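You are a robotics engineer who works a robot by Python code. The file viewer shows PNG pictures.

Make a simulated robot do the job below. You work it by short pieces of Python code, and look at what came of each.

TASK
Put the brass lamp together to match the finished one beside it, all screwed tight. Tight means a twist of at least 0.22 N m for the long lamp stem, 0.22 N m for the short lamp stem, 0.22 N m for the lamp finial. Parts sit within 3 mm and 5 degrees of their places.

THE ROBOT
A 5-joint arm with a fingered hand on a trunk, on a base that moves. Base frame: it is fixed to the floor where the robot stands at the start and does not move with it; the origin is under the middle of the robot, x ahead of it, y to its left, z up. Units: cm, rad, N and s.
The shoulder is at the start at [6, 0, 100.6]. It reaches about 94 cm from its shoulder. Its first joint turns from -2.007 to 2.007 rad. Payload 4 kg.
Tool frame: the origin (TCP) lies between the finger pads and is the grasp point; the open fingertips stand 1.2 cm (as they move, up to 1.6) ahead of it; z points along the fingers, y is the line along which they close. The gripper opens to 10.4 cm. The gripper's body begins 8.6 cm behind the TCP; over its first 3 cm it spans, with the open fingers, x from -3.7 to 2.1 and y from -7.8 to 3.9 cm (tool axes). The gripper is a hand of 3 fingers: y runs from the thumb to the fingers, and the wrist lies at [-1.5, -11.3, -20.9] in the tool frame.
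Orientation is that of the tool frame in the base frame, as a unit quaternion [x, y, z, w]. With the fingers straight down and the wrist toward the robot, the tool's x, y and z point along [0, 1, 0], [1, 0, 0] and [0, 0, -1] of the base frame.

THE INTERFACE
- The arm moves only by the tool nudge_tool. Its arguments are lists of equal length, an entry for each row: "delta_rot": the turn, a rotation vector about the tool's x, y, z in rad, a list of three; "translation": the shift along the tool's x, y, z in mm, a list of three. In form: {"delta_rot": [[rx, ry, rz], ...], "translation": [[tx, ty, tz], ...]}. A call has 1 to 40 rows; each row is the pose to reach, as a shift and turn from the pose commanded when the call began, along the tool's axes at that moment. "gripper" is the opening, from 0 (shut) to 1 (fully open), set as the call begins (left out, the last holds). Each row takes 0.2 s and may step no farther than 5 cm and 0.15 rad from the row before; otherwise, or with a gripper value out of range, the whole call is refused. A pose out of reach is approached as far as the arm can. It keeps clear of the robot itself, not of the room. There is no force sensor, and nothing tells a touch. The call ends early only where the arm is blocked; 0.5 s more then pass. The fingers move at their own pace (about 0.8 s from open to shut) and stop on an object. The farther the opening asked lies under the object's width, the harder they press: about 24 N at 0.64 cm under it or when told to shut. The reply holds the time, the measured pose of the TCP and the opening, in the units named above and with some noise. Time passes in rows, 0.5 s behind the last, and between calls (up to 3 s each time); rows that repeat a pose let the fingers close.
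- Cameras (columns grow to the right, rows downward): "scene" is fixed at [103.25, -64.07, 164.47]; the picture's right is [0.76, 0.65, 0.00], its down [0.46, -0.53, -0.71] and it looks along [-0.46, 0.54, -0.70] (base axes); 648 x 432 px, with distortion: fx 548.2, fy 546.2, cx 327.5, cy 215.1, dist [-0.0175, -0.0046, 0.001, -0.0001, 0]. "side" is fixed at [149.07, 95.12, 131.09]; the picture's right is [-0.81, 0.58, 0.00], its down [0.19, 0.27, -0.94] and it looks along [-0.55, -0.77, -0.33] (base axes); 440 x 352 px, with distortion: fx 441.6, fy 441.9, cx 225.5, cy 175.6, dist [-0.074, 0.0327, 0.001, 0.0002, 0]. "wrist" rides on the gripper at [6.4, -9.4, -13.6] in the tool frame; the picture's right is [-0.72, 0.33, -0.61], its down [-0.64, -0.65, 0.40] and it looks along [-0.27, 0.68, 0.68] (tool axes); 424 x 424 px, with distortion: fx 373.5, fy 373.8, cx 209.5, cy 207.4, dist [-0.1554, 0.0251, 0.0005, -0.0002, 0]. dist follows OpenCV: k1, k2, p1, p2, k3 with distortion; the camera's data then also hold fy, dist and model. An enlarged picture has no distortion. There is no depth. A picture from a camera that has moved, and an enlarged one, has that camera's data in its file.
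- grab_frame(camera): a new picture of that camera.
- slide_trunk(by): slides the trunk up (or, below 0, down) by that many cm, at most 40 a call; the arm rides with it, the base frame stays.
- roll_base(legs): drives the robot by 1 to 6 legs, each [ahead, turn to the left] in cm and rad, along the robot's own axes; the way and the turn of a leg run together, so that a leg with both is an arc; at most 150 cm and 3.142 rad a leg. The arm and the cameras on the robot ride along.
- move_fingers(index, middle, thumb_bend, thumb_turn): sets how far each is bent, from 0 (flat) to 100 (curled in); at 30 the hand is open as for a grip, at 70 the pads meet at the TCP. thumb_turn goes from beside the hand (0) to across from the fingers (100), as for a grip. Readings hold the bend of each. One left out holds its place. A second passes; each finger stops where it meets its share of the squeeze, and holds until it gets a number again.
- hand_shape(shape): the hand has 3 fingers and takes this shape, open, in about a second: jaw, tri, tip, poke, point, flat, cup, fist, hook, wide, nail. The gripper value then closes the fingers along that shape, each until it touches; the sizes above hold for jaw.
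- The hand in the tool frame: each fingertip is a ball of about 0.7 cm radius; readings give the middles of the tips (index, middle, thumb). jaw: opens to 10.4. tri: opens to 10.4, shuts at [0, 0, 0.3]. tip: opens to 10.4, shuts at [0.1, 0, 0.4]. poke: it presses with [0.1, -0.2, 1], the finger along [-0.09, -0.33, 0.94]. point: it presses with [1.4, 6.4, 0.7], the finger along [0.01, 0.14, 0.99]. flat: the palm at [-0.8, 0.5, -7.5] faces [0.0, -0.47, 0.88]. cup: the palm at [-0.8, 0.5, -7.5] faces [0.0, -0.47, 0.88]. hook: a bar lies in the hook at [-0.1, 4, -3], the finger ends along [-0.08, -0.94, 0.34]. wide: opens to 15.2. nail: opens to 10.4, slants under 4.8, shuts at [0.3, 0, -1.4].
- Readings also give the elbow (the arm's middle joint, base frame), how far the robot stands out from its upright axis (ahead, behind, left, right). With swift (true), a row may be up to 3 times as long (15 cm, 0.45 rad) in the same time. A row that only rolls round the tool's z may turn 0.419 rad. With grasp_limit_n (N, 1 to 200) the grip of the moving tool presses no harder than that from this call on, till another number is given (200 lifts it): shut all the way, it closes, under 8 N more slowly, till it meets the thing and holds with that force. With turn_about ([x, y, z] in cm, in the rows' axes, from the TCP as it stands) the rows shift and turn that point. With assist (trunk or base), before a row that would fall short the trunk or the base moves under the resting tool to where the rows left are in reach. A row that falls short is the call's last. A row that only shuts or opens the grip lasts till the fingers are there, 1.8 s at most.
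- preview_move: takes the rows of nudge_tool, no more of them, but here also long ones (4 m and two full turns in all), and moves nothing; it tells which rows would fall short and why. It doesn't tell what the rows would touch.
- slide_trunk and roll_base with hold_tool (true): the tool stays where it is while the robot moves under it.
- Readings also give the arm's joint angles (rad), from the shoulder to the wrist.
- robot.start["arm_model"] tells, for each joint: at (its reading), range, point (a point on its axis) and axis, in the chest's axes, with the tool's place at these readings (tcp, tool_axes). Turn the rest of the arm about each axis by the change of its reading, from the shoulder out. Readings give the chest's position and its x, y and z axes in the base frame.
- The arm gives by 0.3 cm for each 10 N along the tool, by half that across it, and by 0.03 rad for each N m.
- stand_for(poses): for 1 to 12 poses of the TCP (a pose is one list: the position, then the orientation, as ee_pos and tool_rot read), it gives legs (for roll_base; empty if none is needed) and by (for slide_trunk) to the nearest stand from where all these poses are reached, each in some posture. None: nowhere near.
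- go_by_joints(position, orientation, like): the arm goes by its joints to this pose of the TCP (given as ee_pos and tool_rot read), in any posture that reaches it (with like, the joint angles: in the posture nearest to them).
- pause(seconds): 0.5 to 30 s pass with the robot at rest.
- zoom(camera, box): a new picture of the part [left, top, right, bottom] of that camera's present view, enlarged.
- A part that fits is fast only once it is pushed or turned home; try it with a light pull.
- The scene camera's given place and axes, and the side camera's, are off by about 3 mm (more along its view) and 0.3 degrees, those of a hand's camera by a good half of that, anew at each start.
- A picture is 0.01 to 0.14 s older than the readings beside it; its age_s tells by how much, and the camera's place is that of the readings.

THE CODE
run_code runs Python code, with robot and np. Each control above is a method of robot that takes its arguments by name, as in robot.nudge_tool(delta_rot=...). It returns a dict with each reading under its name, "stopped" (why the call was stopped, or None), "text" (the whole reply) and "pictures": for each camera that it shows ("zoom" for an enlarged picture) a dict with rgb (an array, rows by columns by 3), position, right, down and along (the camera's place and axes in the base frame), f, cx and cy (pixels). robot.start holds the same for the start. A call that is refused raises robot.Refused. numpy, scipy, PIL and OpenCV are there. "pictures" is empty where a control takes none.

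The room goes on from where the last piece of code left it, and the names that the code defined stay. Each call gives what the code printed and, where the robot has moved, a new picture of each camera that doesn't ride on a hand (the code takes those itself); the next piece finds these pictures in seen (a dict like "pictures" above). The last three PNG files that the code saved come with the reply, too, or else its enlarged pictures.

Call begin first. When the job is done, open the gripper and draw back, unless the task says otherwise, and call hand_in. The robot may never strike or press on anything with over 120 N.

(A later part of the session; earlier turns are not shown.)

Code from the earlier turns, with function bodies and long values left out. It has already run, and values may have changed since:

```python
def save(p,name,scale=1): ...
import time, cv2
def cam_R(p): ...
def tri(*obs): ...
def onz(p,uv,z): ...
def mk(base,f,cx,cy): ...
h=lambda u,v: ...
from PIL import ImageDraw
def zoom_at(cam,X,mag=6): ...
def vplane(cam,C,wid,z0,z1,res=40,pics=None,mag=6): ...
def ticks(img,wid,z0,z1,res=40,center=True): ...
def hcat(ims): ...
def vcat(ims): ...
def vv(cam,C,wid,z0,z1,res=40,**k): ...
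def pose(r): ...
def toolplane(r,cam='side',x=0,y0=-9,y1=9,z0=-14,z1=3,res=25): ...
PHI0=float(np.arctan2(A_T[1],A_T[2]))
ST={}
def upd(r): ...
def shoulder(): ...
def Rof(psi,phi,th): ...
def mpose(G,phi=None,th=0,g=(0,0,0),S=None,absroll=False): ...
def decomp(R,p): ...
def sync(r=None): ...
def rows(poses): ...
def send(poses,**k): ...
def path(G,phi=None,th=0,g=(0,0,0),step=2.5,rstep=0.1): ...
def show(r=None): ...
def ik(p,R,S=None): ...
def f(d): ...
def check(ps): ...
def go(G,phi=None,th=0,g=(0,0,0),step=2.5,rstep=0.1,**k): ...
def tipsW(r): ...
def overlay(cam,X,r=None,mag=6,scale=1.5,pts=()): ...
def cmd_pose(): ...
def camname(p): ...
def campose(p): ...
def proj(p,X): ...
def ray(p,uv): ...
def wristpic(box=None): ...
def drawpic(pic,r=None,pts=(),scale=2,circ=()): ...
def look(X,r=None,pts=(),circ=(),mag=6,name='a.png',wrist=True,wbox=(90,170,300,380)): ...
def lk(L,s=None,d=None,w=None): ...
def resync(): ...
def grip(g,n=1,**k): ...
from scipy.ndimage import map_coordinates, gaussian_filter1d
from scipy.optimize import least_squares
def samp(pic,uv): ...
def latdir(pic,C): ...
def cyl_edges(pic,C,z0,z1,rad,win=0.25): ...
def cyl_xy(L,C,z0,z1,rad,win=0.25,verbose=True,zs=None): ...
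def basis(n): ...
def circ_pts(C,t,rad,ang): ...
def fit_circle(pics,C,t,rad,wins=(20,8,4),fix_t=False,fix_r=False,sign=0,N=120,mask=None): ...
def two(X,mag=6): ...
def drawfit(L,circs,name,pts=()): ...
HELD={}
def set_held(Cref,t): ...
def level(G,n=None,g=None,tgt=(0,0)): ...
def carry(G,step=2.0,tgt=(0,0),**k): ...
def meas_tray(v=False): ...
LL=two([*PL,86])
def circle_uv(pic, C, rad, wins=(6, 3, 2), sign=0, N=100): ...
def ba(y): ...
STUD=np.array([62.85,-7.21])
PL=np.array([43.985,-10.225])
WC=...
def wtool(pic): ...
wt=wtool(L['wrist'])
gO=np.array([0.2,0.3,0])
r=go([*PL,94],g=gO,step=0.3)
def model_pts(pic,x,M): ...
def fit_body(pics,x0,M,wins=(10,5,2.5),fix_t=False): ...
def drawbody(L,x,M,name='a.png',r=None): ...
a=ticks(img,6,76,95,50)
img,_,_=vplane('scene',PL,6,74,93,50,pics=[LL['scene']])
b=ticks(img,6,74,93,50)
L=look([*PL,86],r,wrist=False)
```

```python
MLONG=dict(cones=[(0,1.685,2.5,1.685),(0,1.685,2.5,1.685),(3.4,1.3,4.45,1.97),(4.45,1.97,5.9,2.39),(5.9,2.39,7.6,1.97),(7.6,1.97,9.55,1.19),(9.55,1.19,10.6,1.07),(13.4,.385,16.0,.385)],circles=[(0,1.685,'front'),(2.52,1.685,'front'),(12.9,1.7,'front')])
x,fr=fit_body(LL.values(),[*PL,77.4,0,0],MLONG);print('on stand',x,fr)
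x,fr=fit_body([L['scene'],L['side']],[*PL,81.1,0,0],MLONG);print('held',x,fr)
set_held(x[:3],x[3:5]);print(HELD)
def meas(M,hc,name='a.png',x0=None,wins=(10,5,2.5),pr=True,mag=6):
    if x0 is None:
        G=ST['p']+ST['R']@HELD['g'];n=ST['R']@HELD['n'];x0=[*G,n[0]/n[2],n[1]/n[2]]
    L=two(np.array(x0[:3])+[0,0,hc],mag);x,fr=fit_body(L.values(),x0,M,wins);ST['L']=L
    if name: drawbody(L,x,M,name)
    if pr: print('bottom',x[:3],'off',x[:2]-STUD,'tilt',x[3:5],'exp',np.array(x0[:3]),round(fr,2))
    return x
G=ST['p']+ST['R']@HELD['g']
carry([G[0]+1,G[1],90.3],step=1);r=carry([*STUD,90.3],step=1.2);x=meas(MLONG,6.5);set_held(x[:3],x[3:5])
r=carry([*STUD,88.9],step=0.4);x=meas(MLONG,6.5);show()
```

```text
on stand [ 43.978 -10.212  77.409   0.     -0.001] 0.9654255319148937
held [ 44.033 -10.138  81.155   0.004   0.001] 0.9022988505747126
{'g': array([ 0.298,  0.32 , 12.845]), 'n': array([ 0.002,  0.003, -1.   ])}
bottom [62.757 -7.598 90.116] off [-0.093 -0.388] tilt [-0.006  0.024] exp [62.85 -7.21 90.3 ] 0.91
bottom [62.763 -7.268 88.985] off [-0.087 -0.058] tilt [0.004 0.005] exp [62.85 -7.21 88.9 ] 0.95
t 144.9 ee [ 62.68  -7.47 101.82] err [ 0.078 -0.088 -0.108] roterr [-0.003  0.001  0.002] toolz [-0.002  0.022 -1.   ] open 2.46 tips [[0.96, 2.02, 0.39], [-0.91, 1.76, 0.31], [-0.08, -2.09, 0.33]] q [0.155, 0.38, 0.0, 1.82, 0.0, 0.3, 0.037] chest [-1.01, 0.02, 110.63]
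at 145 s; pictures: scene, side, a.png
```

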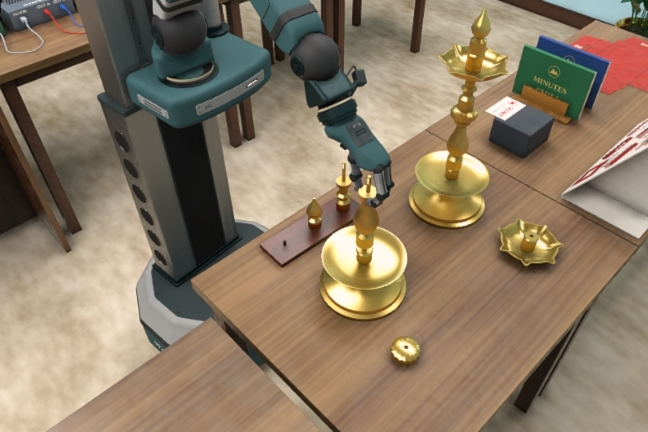

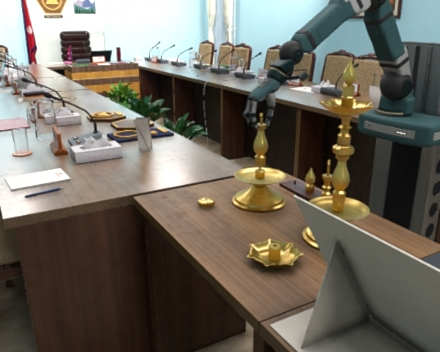

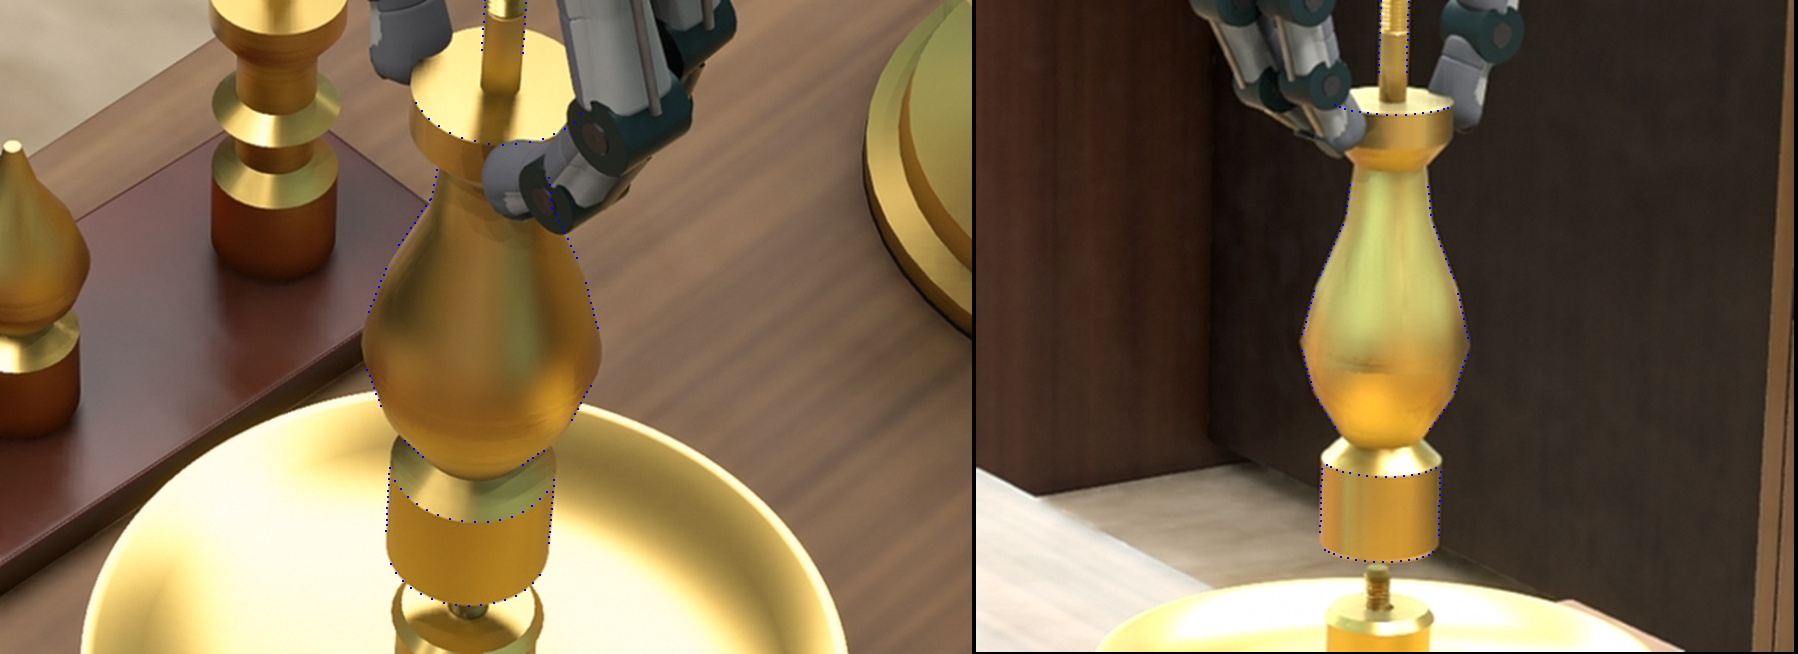

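```python
off=np.zeros(2)
def servo(M,hc,z,n=5,tol=0.04,gain=0.6):
    global off,x
    for i in range(n):
        off-=gain*(x[:2]-STUD);r=carry([*(STUD+off),z],step=0.15);x=meas(M,hc)
        if np.linalg.norm(x[:2]-STUD)<tol:break
servo(MLONG,6.5,88.45)
for z in [88.25,88.05,87.85,87.65,87.45,87.25]:
    servo(MLONG,6.5,z,1,gain=0.5)
    if x[2]-z>0.33: break
show()
```

```text
bottom [62.853 -7.065 88.471] off [0.003 0.145] tilt [ 0.005 -0.005] exp [62.902 -7.175 88.45 ] 0.91
bottom [62.856 -7.101 88.474] off [0.006 0.109] tilt [ 0.006 -0.002] exp [62.901 -7.262 88.45 ] 0.91
bottom [62.883 -7.282 88.459] off [ 0.033 -0.072] tilt [0.006 0.001] exp [62.897 -7.327 88.45 ] 0.91
bottom [62.863 -7.145 88.469] off [0.013 0.065] tilt [ 0.006 -0.005] exp [62.877 -7.284 88.45 ] 0.91
bottom [62.81  -7.227 88.447] off [-0.04  -0.017] tilt [ 0.006 -0.003] exp [62.87  -7.323 88.45 ] 0.91
bottom [62.839 -7.174 88.253] off [-0.011  0.036] tilt [ 0.006 -0.005] exp [62.89  -7.314 88.25 ] 0.92
bottom [62.88  -7.208 88.139] off [0.03  0.002] tilt [ 0.005 -0.003] exp [62.895 -7.333 88.05 ] 0.92
bottom [62.89  -7.173 87.94 ] off [0.04  0.037] tilt [ 0.005 -0.002] exp [62.88  -7.334 87.85 ] 0.91
bottom [62.836 -7.192 87.648] off [-0.014  0.018] tilt [ 0.001 -0.001] exp [62.86  -7.352 87.65 ] 0.91
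bottom [62.841 -7.199 87.66 ] off [-0.009  0.011] tilt [ 0.001 -0.001] exp [62.867 -7.361 87.45 ] 0.91
bottom [62.839 -7.193 87.65 ] off [-0.011  0.017] tilt [ 0.001 -0.001] exp [62.871 -7.366 87.25 ] 0.93
t 152.0 ee [ 62.77  -7.45 100.39] err [0.147 0.088 0.112] roterr [-0.004 -0.002  0.003] toolz [ 0.001  0.021 -1.   ] open 2.44 tips [[0.96, 2.02, 0.39], [-0.93, 1.81, 0.27], [-0.03, -2.07, 0.3]] q [0.157, 0.403, 0.0, 1.833, 0.0, 0.264, 0.037] chest [-1.14, -0.07, 110.53]
at 152 s; pictures: scene, side, a.png
```

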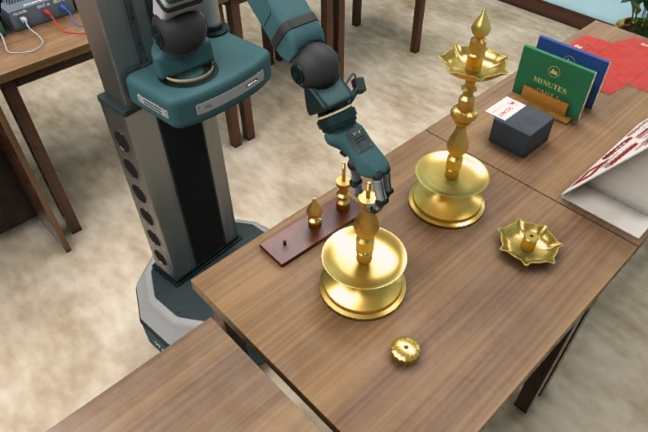

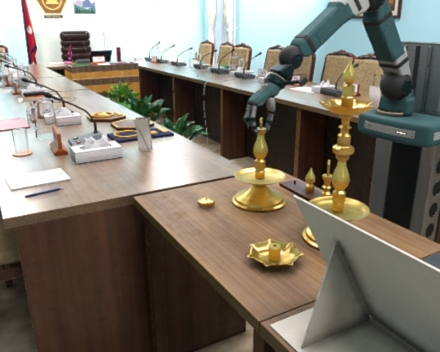

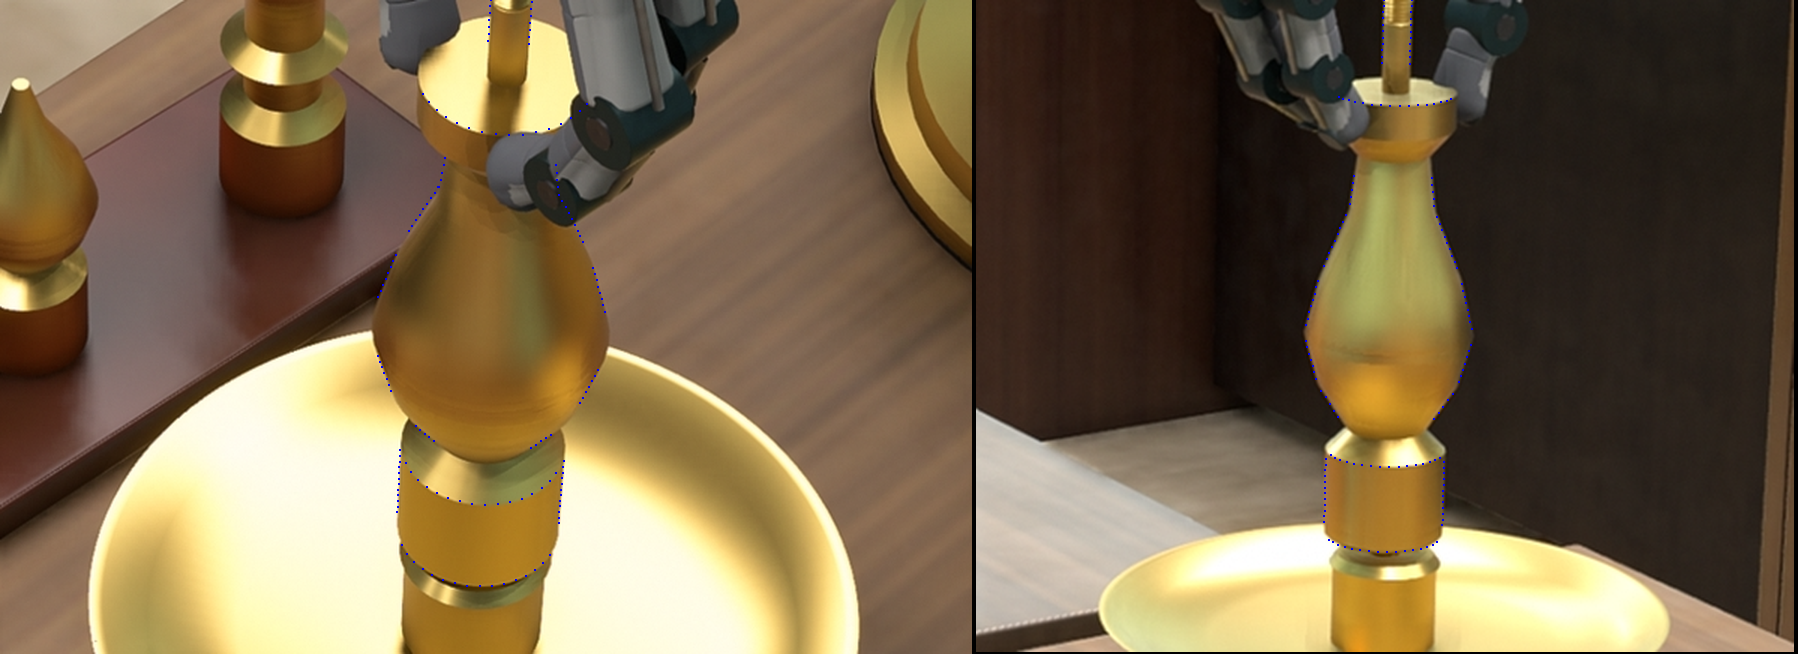

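```python
r=carry([*(STUD+off),87.55],step=0.15)
r=grip(0,2,grasp_limit_n=3);x=meas(MLONG,6.5,x0=x)
r=grip(0.34,4);show();x=meas(MLONG,6.5,x0=x)
r=upd(robot.pause(seconds=1));x=meas(MLONG,6.5,x0=x)
if np.linalg.norm(x[3:5])<0.02:
    r=grip(0.42,4);show();x=meas(MLONG,6.5,x0=x)
```

```text
bottom [62.84  -7.193 87.651] off [-0.01   0.017] tilt [ 0.001 -0.001] exp [62.839 -7.193 87.65 ] 0.92
t 154.9 ee [ 62.75  -7.45 100.43] err [ 0.127  0.088 -0.148] roterr [-0.002  0.002  0.005] toolz [-0.004  0.023 -1.   ] open 3.43 tips [[0.89, 2.53, 0.48], [-0.81, 2.52, 0.39], [0.02, -2.57, 0.34]] q [0.157, 0.403, 0.0, 1.831, 0.0, 0.269, 0.037] chest [-1.13, -0.05, 110.52]
bottom [62.839 -7.192 87.649] off [-0.011  0.018] tilt [ 0.001 -0.001] exp [62.84  -7.193 87.651] 0.93
bottom [62.838 -7.191 87.649] off [-0.012  0.019] tilt [ 0.001 -0.001] exp [62.839 -7.192 87.649] 0.93
t 157.3 ee [ 62.75  -7.45 100.43] err [ 0.127  0.088 -0.148] roterr [-0.002  0.002  0.003] toolz [-0.004  0.023 -1.   ] open 4.05 tips [[0.84, 2.89, 0.4], [-0.83, 2.89, 0.41], [0.05, -2.93, 0.29]] q [0.157, 0.403, 0.0, 1.831, 0.0, 0.269, 0.037] chest [-1.13, -0.05, 110.52]
bottom [62.843 -7.199 87.657] off [-0.007  0.011] tilt [ 0.001 -0.001] exp [62.838 -7.191 87.649] 0.93
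at 157 s; pictures: scene, side, a.png
```

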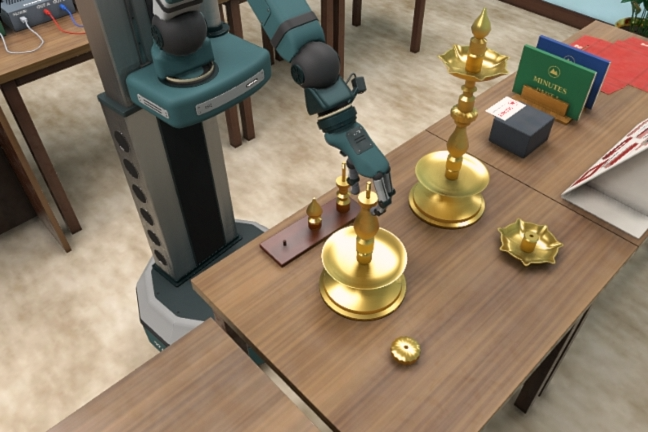

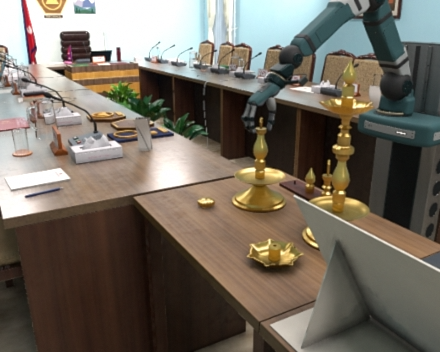

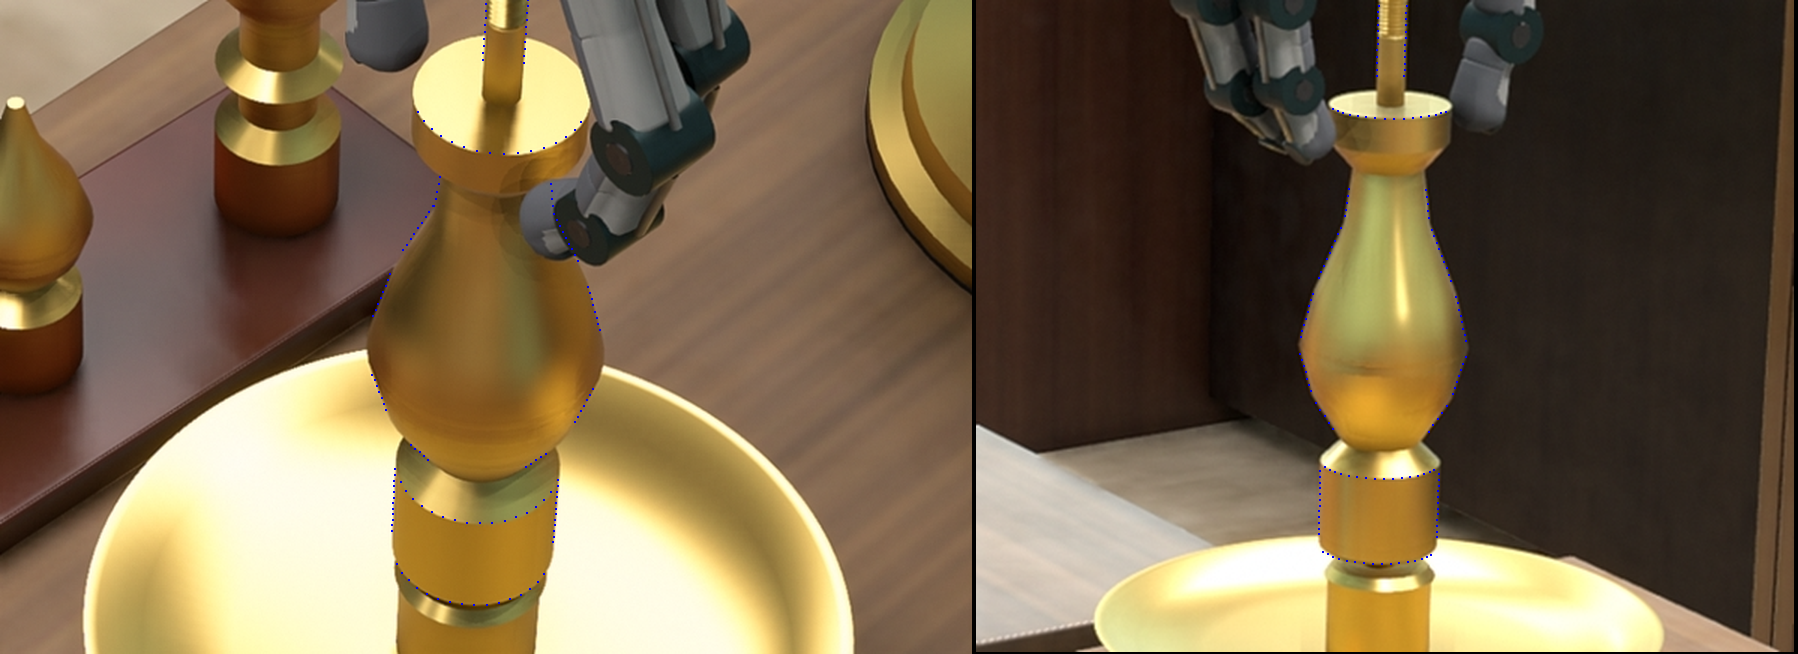

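```python
AX=np.array([62.84,-7.195]);gP=np.array([0.05,0.15,0.36])
def pv_pose(G,th,g=None):
    return mpose(G,np.arctan2(np.tan(PHI0),np.cos(th)),th,gP if g is None else g)
def pv_move(G,th1,dth=0.08,g=None,**k):
    g=gP if g is None else g
    _,_,th0,_=decomp(ST['R'],ST['p']);G0=ST['p']+ST['R']@g;G=np.array(G,float)
    n=max(1,int(np.ceil(max(abs(th1-th0)/dth,np.linalg.norm(G-G0)/0.5))))
    ps=[pv_pose(G0+(G-G0)*s,th0+(th1-th0)*s,g) for s in np.arange(1,n+1)/n];check(ps);return send(ps,**k)
def tips(r=None):
    r=r or ST['r'];return np.round(np.array(r['fingertips']),2).tolist()
zc=x[2]+12.4
r=pv_move([*AX,zc],-0.5,gripper=0.45);show()
r=grip(0,4,grasp_limit_n=8);show();x=meas(MLONG,7.5,x0=x,name='b.png')
r=pv_move([*AX,zc-0.05],0.0,0.06);show();x=meas(MLONG,7.5,x0=x)
r=pv_move([*AX,zc-0.1],0.5,0.06);show();x=meas(MLONG,7.5,x0=x)
save(wristpic((90,170,300,380)),'w.png',2)
```

```text
t 159.1 ee [ 62.69  -7.18 100.37] err [ 0.012 -0.007 -0.045] roterr [-0.002 -0.003  0.004] toolz [ 0.089 -0.302 -0.949] open 4.46 tips [[0.91, 3.11, 0.41], [-0.78, 3.09, 0.34], [-0.07, -3.09, 0.27]] q [0.117, 0.387, 0.0, 1.883, 0.0, 0.157, -0.504] chest [-1.14, -0.05, 110.52]
t 160.9 ee [ 62.7   -6.97 100.25] err [ 0.022  0.203 -0.165] roterr [-0.002 -0.003  0.003] toolz [ 0.089 -0.302 -0.949] open 2.79 tips [[0.87, 1.99, 0.34], [-0.94, 2.01, 0.4], [0.01, -2.22, 0.24]] q [0.115, 0.387, 0.0, 1.885, 0.0, 0.157, -0.503] chest [-1.13, -0.06, 110.52]
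bottom [62.843 -7.202 87.664] off [-0.007  0.008] tilt [ 0.002 -0.002] exp [62.843 -7.199 87.657] 0.87
t 163.1 ee [ 62.75  -7.21 100.33] err [ 0.066  0.012 -0.037] roterr [ 0.     0.003 -0.002] toolz [-0.003  0.    -1.   ] open 2.79 tips [[0.83, 2.1, 0.43], [-0.94, 2.01, 0.4], [0.01, -2.22, 0.24]] q [0.152, 0.407, 0.0, 1.836, 0.0, 0.255, -0.002] chest [-1.13, -0.03, 110.52]
bottom [62.84  -7.196 87.641] off [-0.01   0.014] tilt [ 0.001 -0.001] exp [62.843 -7.202 87.664] 0.91
t 165.2 ee [ 62.7   -7.4  100.14] err [ 0.073 -0.151 -0.143] roterr [-0.    -0.003 -0.   ] toolz [ 0.171  0.263 -0.95 ] open 2.79 tips [[0.75, 2.07, 0.4], [-0.94, 2.01, 0.4], [-0.13, -2.23, 0.22]] q [0.178, 0.377, 0.0, 1.936, 0.0, 0.117, 0.499] chest [-1.17, -0.06, 110.52]
bottom [62.844 -7.2   87.644] off [-0.006  0.01 ] tilt [ 0.001 -0.001] exp [62.84  -7.196 87.641] 0.86
at 165 s; pictures: scene, side, b.png, a.png, w.png
```

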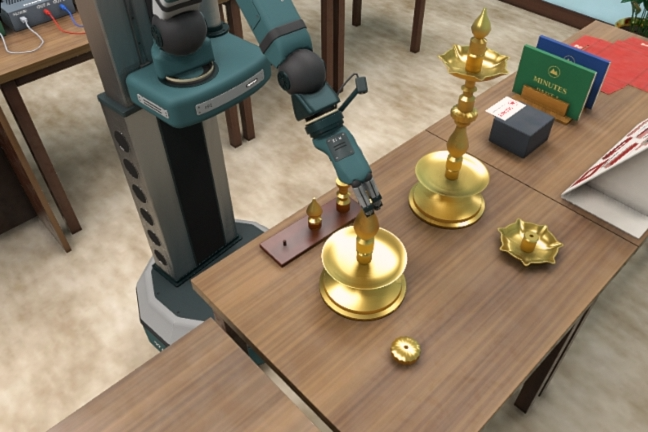

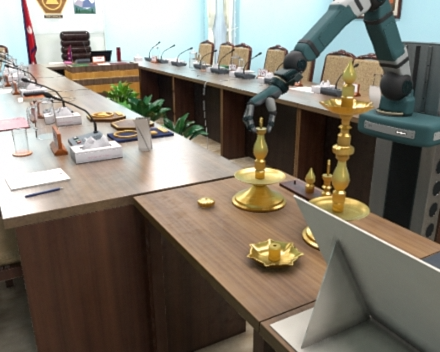

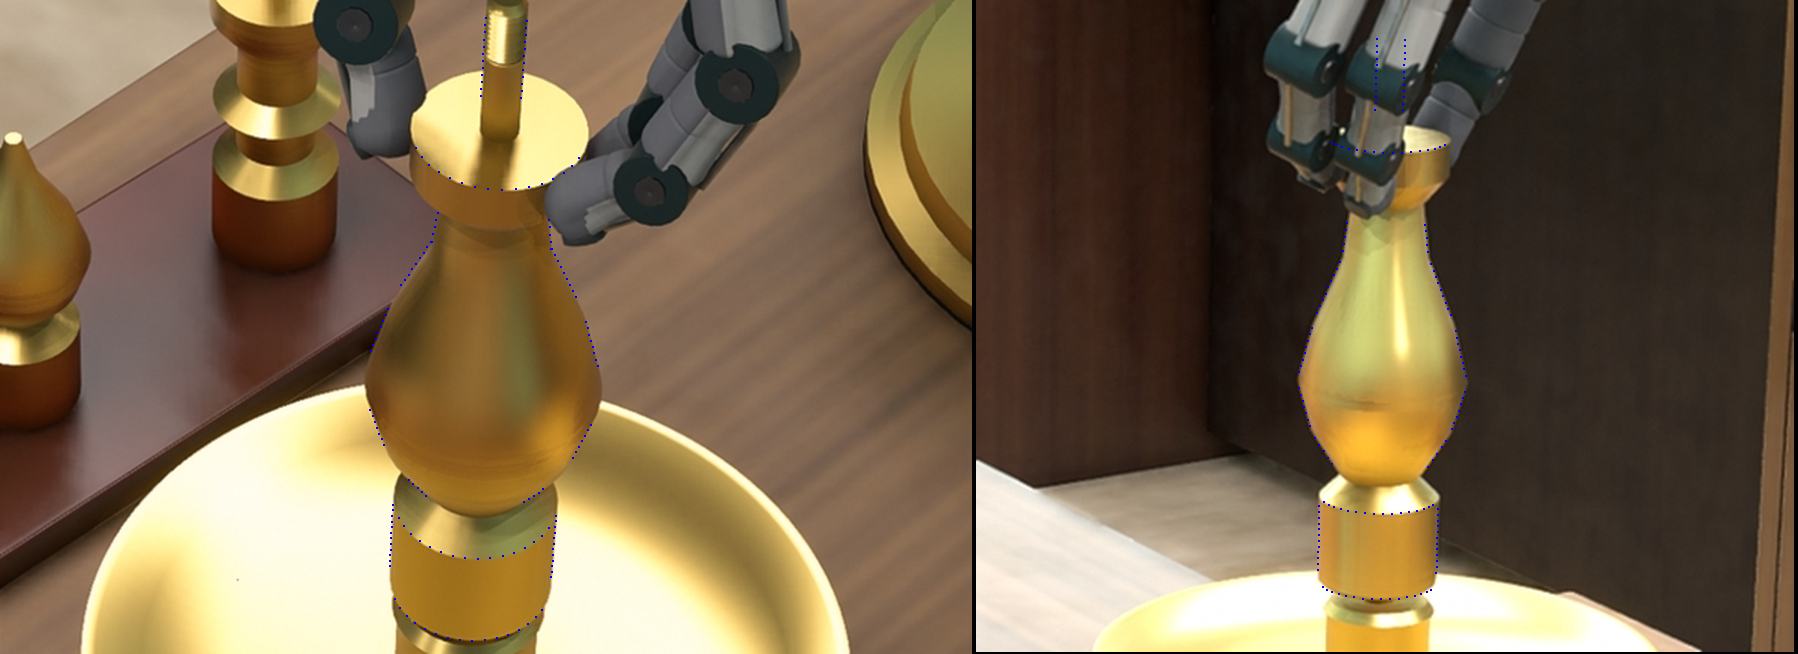

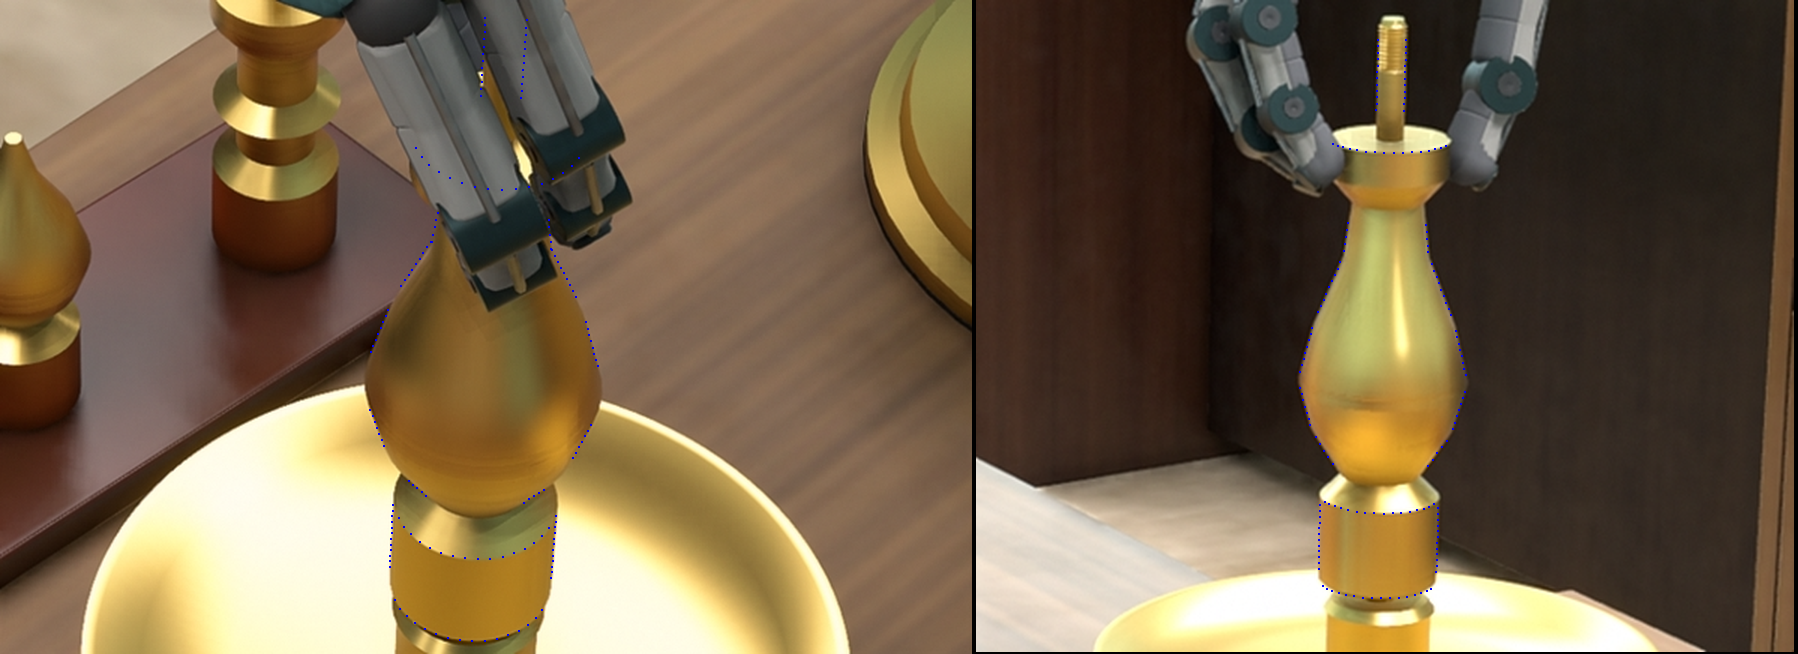

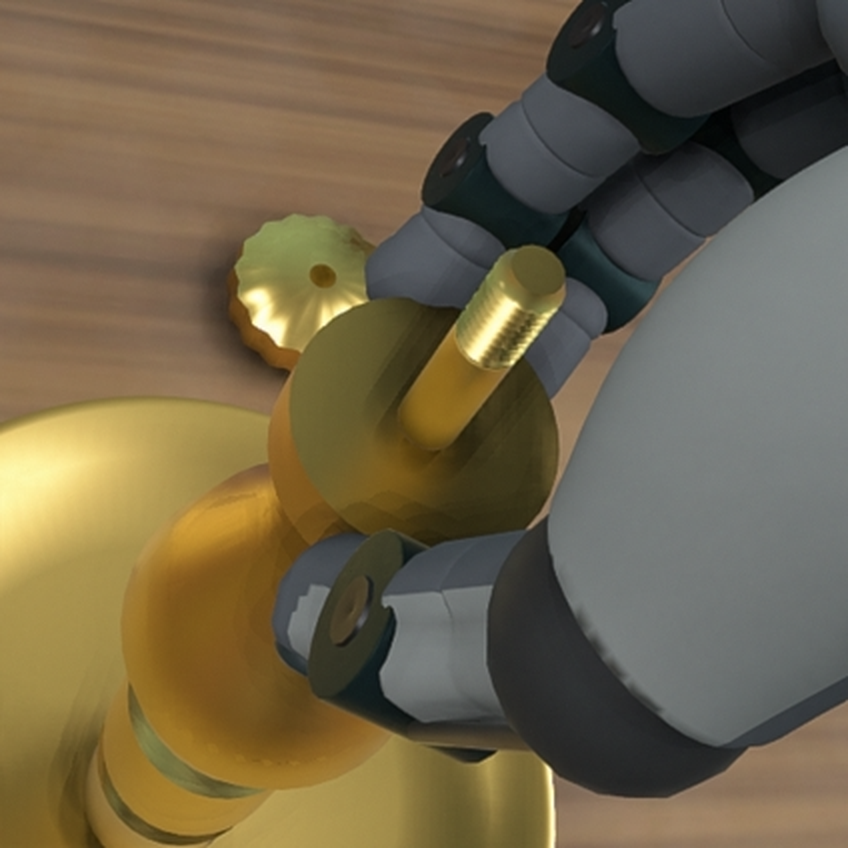

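```python
def stroke(M,hc,hgrip,F=8,thm=0.6,press=0.05,opn=0.45,dth=0.08):
    global x
    zc=x[2]+hgrip
    G=ST['p']+ST['R']@gP
    grip(opn,2)
    pv_move([*AX,zc],-thm,0.12)
    r0=grip(0,3,grasp_limit_n=F)
    r1=pv_move([*AX,zc-press],thm,dth)
    x=meas(M,hc,x0=x,pr=False,wins=(5,2.5))
    print('z %.3f'%x[2],'off',x[:2]-AX,'tilt',x[3:5],tips(r0),tips(r1),'q6',r1['joint angles'][6])
    return x
t0=time.time()
for i in range(6):
    stroke(MLONG,7.5,12.4)
    if np.linalg.norm(x[:2]-AX)>0.15 or np.linalg.norm(x[3:5])>0.02: break
print(time.time()-t0)
```

```text
z 87.632 off [ 0.005 -0.007] tilt [ 0.    -0.001] [[0.87, 1.94, 0.43], [-0.94, 1.98, 0.41], [-0.02, -2.31, 0.32]] [[0.87, 1.94, 0.43], [-0.87, 2.02, 0.39], [0.03, -2.15, 0.25]] q6 0.595
z 87.614 off [ 0.006 -0.009] tilt [-0.001 -0.001] [[0.86, 2.01, 0.5], [-0.77, 2.11, 0.45], [-0.04, -2.2, 0.33]] [[0.88, 1.93, 0.41], [-0.77, 2.11, 0.45], [0.09, -2.12, 0.32]] q6 0.595
z 87.594 off [ 0.005 -0.005] tilt [-0.    -0.001] [[0.97, 2.08, 0.47], [-0.83, 2.03, 0.41], [-0.04, -2.25, 0.35]] [[0.97, 2.08, 0.47], [-0.83, 2.03, 0.41], [0.0, -2.06, 0.27]] q6 0.599
z 87.569 off [0.001 0.001] tilt [-0.001 -0.002] [[0.87, 1.96, 0.44], [-0.78, 2.0, 0.4], [0.03, -2.23, 0.28]] [[0.87, 1.96, 0.44], [-0.91, 2.07, 0.38], [0.03, -2.23, 0.28]] q6 0.6
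z 87.553 off [ 0.004 -0.001] tilt [-0.001 -0.002] [[0.95, 2.1, 0.43], [-0.92, 2.06, 0.24], [-0.01, -2.21, 0.33]] [[0.87, 2.01, 0.42], [-0.92, 2.06, 0.24], [0.08, -2.14, 0.27]] q6 0.597
z 87.542 off [ 0.005 -0.001] tilt [-0.002 -0.002] [[0.81, 2.01, 0.35], [-0.9, 2.07, 0.38], [0.07, -2.21, 0.2]] [[1.03, 1.98, 0.48], [-0.84, 2.0, 0.38], [-0.05, -2.17, 0.26]] q6 0.593
69.37013149261475
at 219 s; pictures: scene, side, a.png
```

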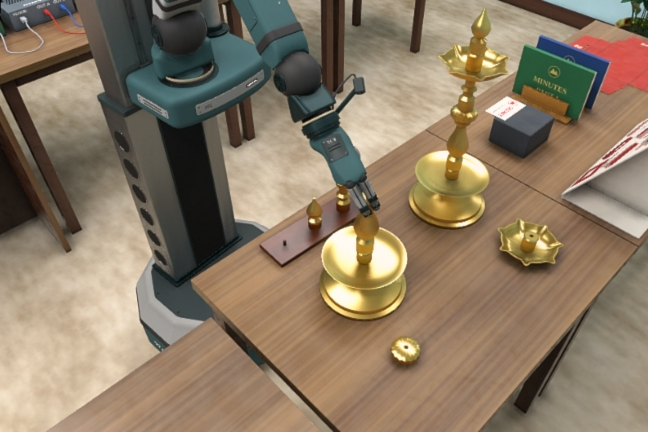

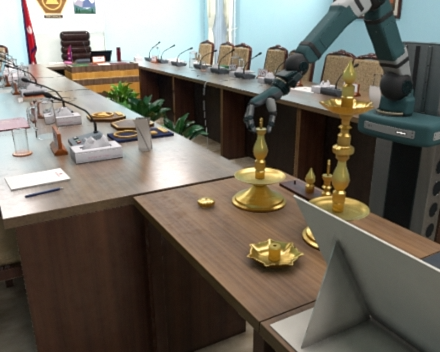

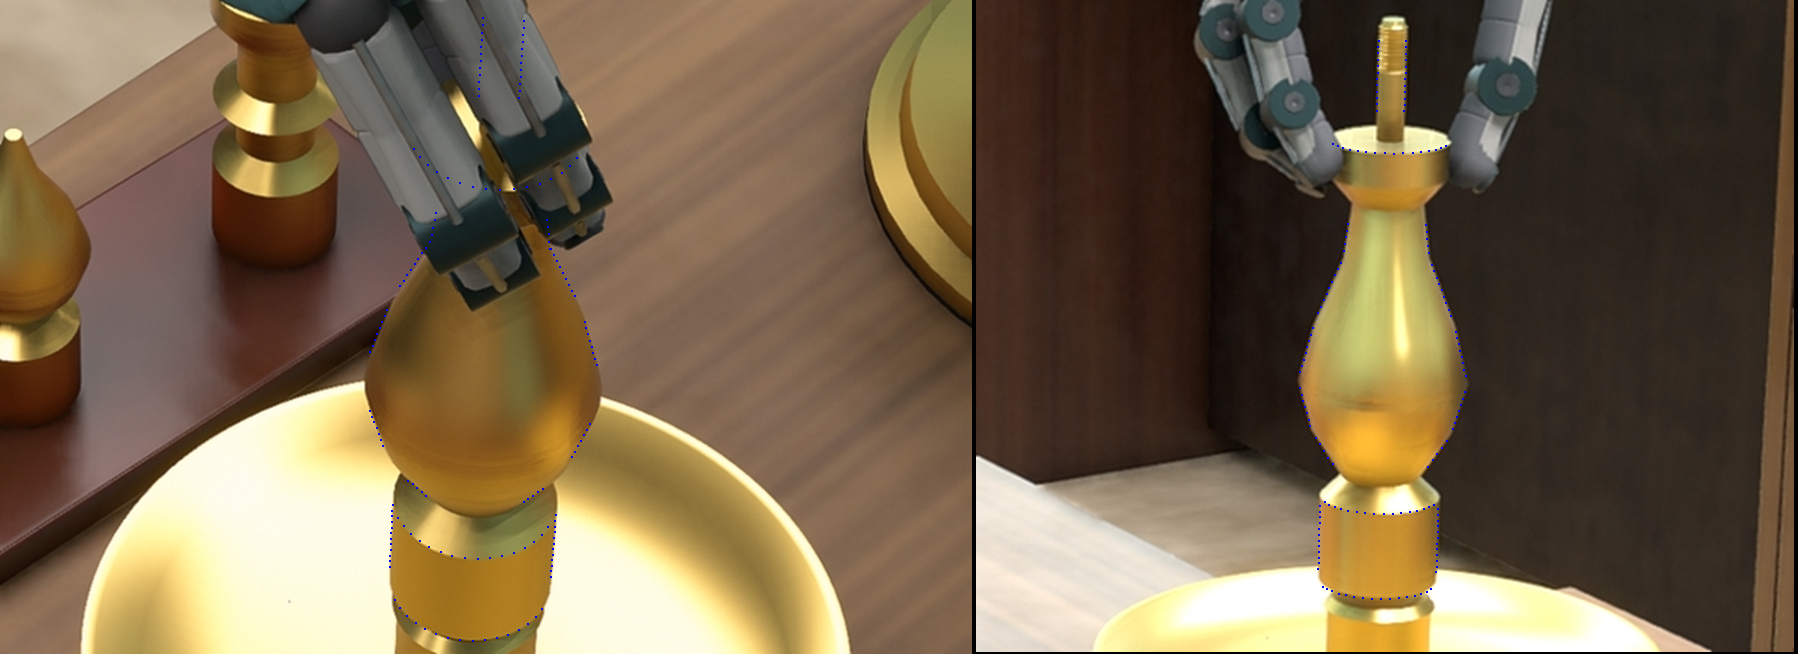

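```python
t0=time.time()
for i in range(11):
    stroke(MLONG,7.5,12.4)
    if np.linalg.norm(x[:2]-AX)>0.15 or np.linalg.norm(x[3:5])>0.02: break
print(time.time()-t0)
```

```text
z 87.524 off [0.006 0.   ] tilt [-0.001 -0.002] [[0.83, 2.08, 0.36], [-0.94, 1.92, 0.4], [-0.09, -2.16, 0.33]] [[0.83, 2.08, 0.36], [-0.94, 1.92, 0.4], [-0.09, -2.16, 0.33]] q6 0.597
z 87.494 off [0.003 0.011] tilt [-0.002 -0.004] [[0.86, 2.13, 0.39], [-0.82, 2.1, 0.33], [-0.02, -2.09, 0.38]] [[0.86, 2.13, 0.39], [-0.92, 2.07, 0.36], [0.09, -2.01, 0.31]] q6 0.595
z 87.494 off [0.008 0.001] tilt [-0.001 -0.003] [[0.79, 2.06, 0.42], [-0.86, 2.12, 0.31], [-0.07, -2.24, 0.37]] [[0.94, 2.09, 0.43], [-0.86, 2.12, 0.31], [-0.03, -2.07, 0.27]] q6 0.595
z 87.479 off [ 0.005 -0.006] tilt [-0.    -0.001] [[0.75, 2.05, 0.41], [-0.97, 2.11, 0.4], [0.04, -2.21, 0.3]] [[0.75, 2.05, 0.41], [-0.92, 2.16, 0.31], [0.2, -2.14, 0.29]] q6 0.593
z 87.441 off [-0.003  0.008] tilt [-0.    -0.002] [[0.87, 2.02, 0.36], [-0.78, 2.16, 0.39], [-0.08, -2.17, 0.3]] [[0.87, 2.02, 0.36], [-0.85, 1.94, 0.33], [0.01, -2.06, 0.31]] q6 0.6
z 87.433 off [0.001 0.004] tilt [-0.002 -0.003] [[0.96, 1.96, 0.41], [-0.97, 2.06, 0.41], [0.03, -2.22, 0.29]] [[0.96, 1.96, 0.41], [-0.97, 2.06, 0.41], [0.03, -2.22, 0.29]] q6 0.593
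z 87.412 off [-0.004  0.005] tilt [-0.    -0.001] [[0.93, 2.09, 0.31], [-0.96, 2.04, 0.39], [0.02, -2.15, 0.26]] [[0.93, 2.09, 0.31], [-0.96, 2.04, 0.39], [0.14, -2.15, 0.31]] q6 0.597
z 87.394 off [-0.001  0.004] tilt [-0.002 -0.002] [[0.9, 2.01, 0.39], [-0.83, 2.05, 0.35], [-0.01, -2.23, 0.3]] [[0.9, 2.01, 0.39], [-0.9, 2.06, 0.38], [-0.01, -2.23, 0.3]] q6 0.593
z 87.365 off [-0.002  0.016] tilt [-0.003 -0.004] [[0.88, 2.05, 0.35], [-0.91, 1.93, 0.42], [0.01, -2.17, 0.31]] [[0.9, 2.12, 0.43], [-0.89, 2.01, 0.32], [0.07, -2.24, 0.25]] q6 0.592
z 87.353 off [-0.007  0.015] tilt [-0.002 -0.003] [[0.83, 2.0, 0.52], [-0.87, 2.06, 0.44], [0.01, -2.15, 0.25]] [[1.01, 2.01, 0.43], [-0.76, 2.03, 0.33], [0.01, -2.15, 0.25]] q6 0.592
z 87.339 off [-0.003  0.01 ] tilt [-0.002 -0.003] [[0.8, 2.01, 0.43], [-0.91, 2.21, 0.44], [-0.03, -2.12, 0.28]] [[0.89, 2.01, 0.37], [-0.86, 2.12, 0.49], [-0.03, -2.12, 0.28]] q6 0.599
122.84509205818176
at 320 s; pictures: scene, side, a.png
```

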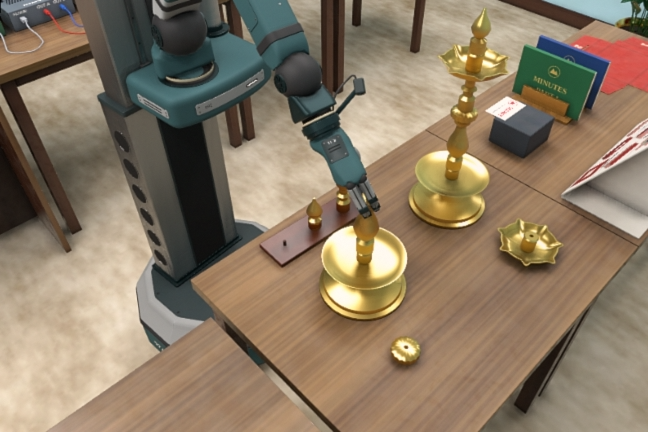

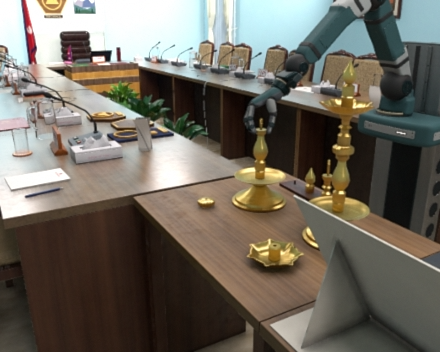

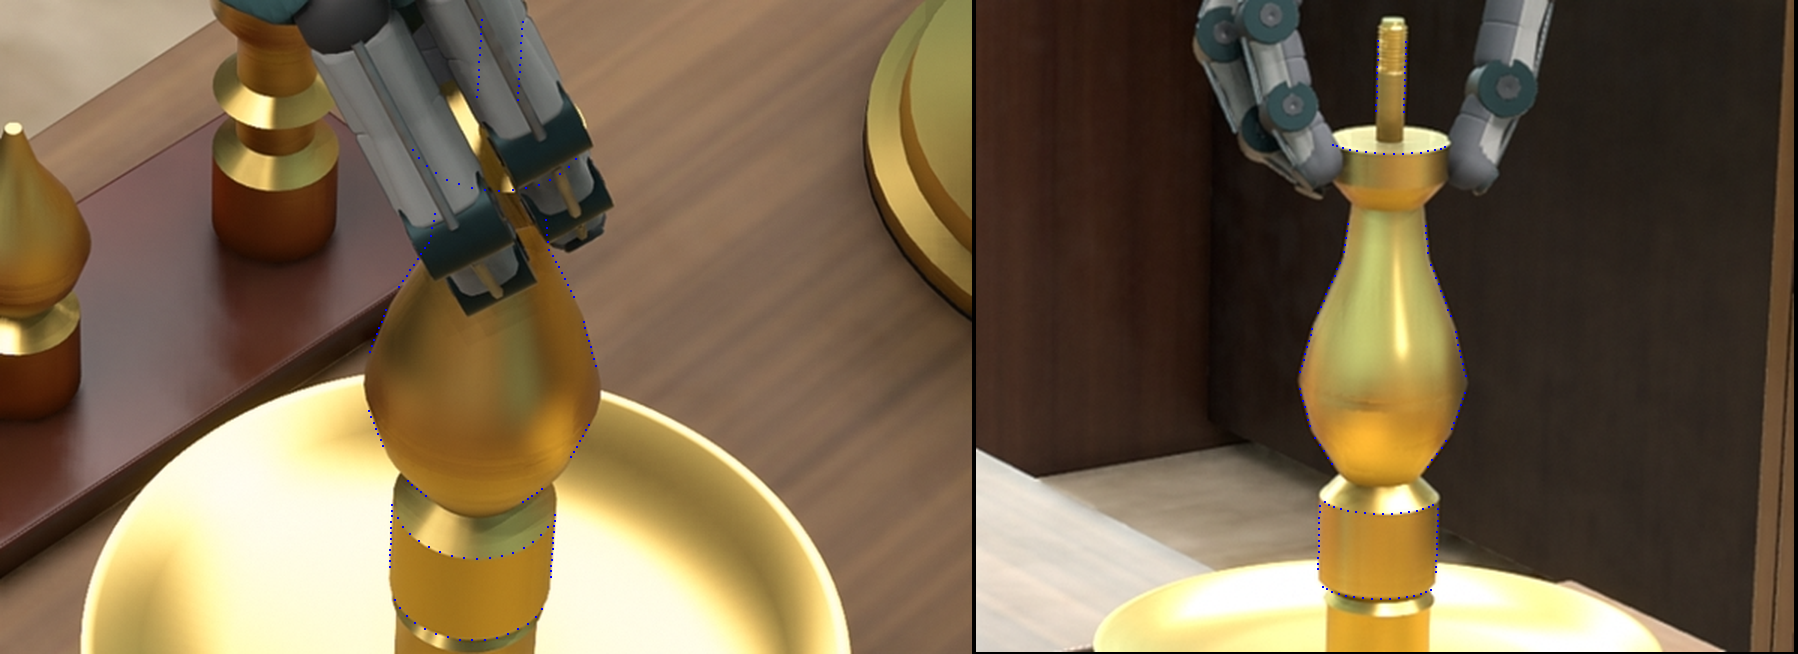

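```python
t0=time.time();WL=[]
for i in range(13):
    stroke(MLONG,7.5,12.4);WL.append((x[2],wristpic((90,170,300,380))))
    if np.linalg.norm(x[:2]-AX)>0.15 or np.linalg.norm(x[3:5])>0.02: break
print(time.time()-t0)
hcat([drawpic(WL[0][1],scale=2),drawpic(WL[-1][1],scale=2)]).save('w.png')
```

```text
z 87.337 off [-0.001 -0.006] tilt [-0.001 -0.002] [[0.99, 1.99, 0.39], [-0.91, 2.12, 0.39], [0.04, -2.1, 0.28]] [[0.99, 1.99, 0.39], [-0.88, 2.0, 0.28], [0.04, -2.1, 0.28]] q6 0.597
z 87.315 off [-0.005 -0.   ] tilt [-0.001 -0.002] [[0.82, 1.93, 0.38], [-0.91, 2.13, 0.37], [0.05, -2.29, 0.35]] [[0.81, 2.08, 0.36], [-0.88, 2.12, 0.27], [0.13, -2.1, 0.31]] q6 0.593
z 87.284 off [-0.013  0.01 ] tilt [-0.001 -0.002] [[0.89, 2.12, 0.44], [-0.86, 2.22, 0.38], [-0.05, -2.18, 0.33]] [[0.88, 2.11, 0.47], [-0.94, 2.21, 0.35], [0.03, -2.1, 0.32]] q6 0.595
z 87.272 off [-0.01   0.007] tilt [-0.002 -0.003] [[0.89, 2.06, 0.43], [-0.89, 2.22, 0.38], [-0.06, -2.07, 0.27]] [[0.85, 2.26, 0.36], [-0.95, 2.21, 0.3], [-0.06, -2.07, 0.27]] q6 0.602
z 87.250 off [-0.013  0.011] tilt [-0.001 -0.002] [[0.96, 1.99, 0.39], [-0.88, 2.09, 0.41], [-0.06, -2.26, 0.3]] [[0.98, 2.09, 0.43], [-0.88, 2.09, 0.41], [0.15, -2.09, 0.29]] q6 0.6
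z 87.239 off [-0.011  0.008] tilt [-0.001 -0.002] [[0.83, 1.97, 0.4], [-0.88, 2.12, 0.42], [-0.08, -2.11, 0.33]] [[0.83, 1.97, 0.4], [-0.88, 2.12, 0.42], [0.02, -2.16, 0.27]] q6 0.593
z 87.211 off [-0.014  0.016] tilt [-0.003 -0.004] [[0.88, 2.14, 0.43], [-0.92, 2.31, 0.41], [0.02, -2.05, 0.28]] [[0.79, 2.16, 0.44], [-0.86, 2.19, 0.35], [0.06, -1.97, 0.38]] q6 0.597
z 87.195 off [-0.019  0.012] tilt [-0.002 -0.003] [[1.03, 2.06, 0.4], [-0.78, 2.18, 0.28], [-0.06, -2.2, 0.19]] [[0.91, 2.24, 0.51], [-0.79, 2.19, 0.35], [0.12, -2.07, 0.33]] q6 0.599
z 87.184 off [-0.019  0.006] tilt [-0.001 -0.002] [[0.94, 2.11, 0.44], [-0.92, 2.18, 0.44], [0.0, -2.05, 0.23]] [[0.94, 2.09, 0.46], [-0.92, 2.18, 0.44], [0.01, -1.96, 0.21]] q6 0.595
z 87.165 off [-0.016  0.008] tilt [-0.001 -0.003] [[0.91, 2.08, 0.36], [-0.88, 2.14, 0.44], [-0.08, -2.13, 0.26]] [[0.91, 2.08, 0.36], [-0.97, 2.17, 0.3], [0.1, -2.11, 0.32]] q6 0.593
z 87.159 off [-0.022  0.002] tilt [-0.    -0.001] [[0.95, 2.14, 0.42], [-0.89, 2.19, 0.4], [0.07, -2.12, 0.23]] [[0.95, 2.14, 0.42], [-1.0, 2.12, 0.46], [-0.05, -2.04, 0.22]] q6 0.595
z 87.150 off [-0.021  0.004] tilt [-0.    -0.001] [[0.89, 2.18, 0.48], [-0.92, 2.15, 0.32], [0.03, -2.05, 0.32]] [[0.89, 2.18, 0.48], [-0.86, 2.22, 0.4], [0.24, -1.93, 0.27]] q6 0.602
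z 87.148 off [-0.021  0.007] tilt [-0.001 -0.002] [[0.89, 2.06, 0.5], [-0.97, 2.22, 0.33], [0.05, -2.2, 0.32]] [[0.93, 2.04, 0.41], [-0.91, 2.31, 0.52], [-0.02, -2.04, 0.32]] q6 0.597
177.87708687782288
at 439 s; pictures: scene, side, a.png, w.png
```

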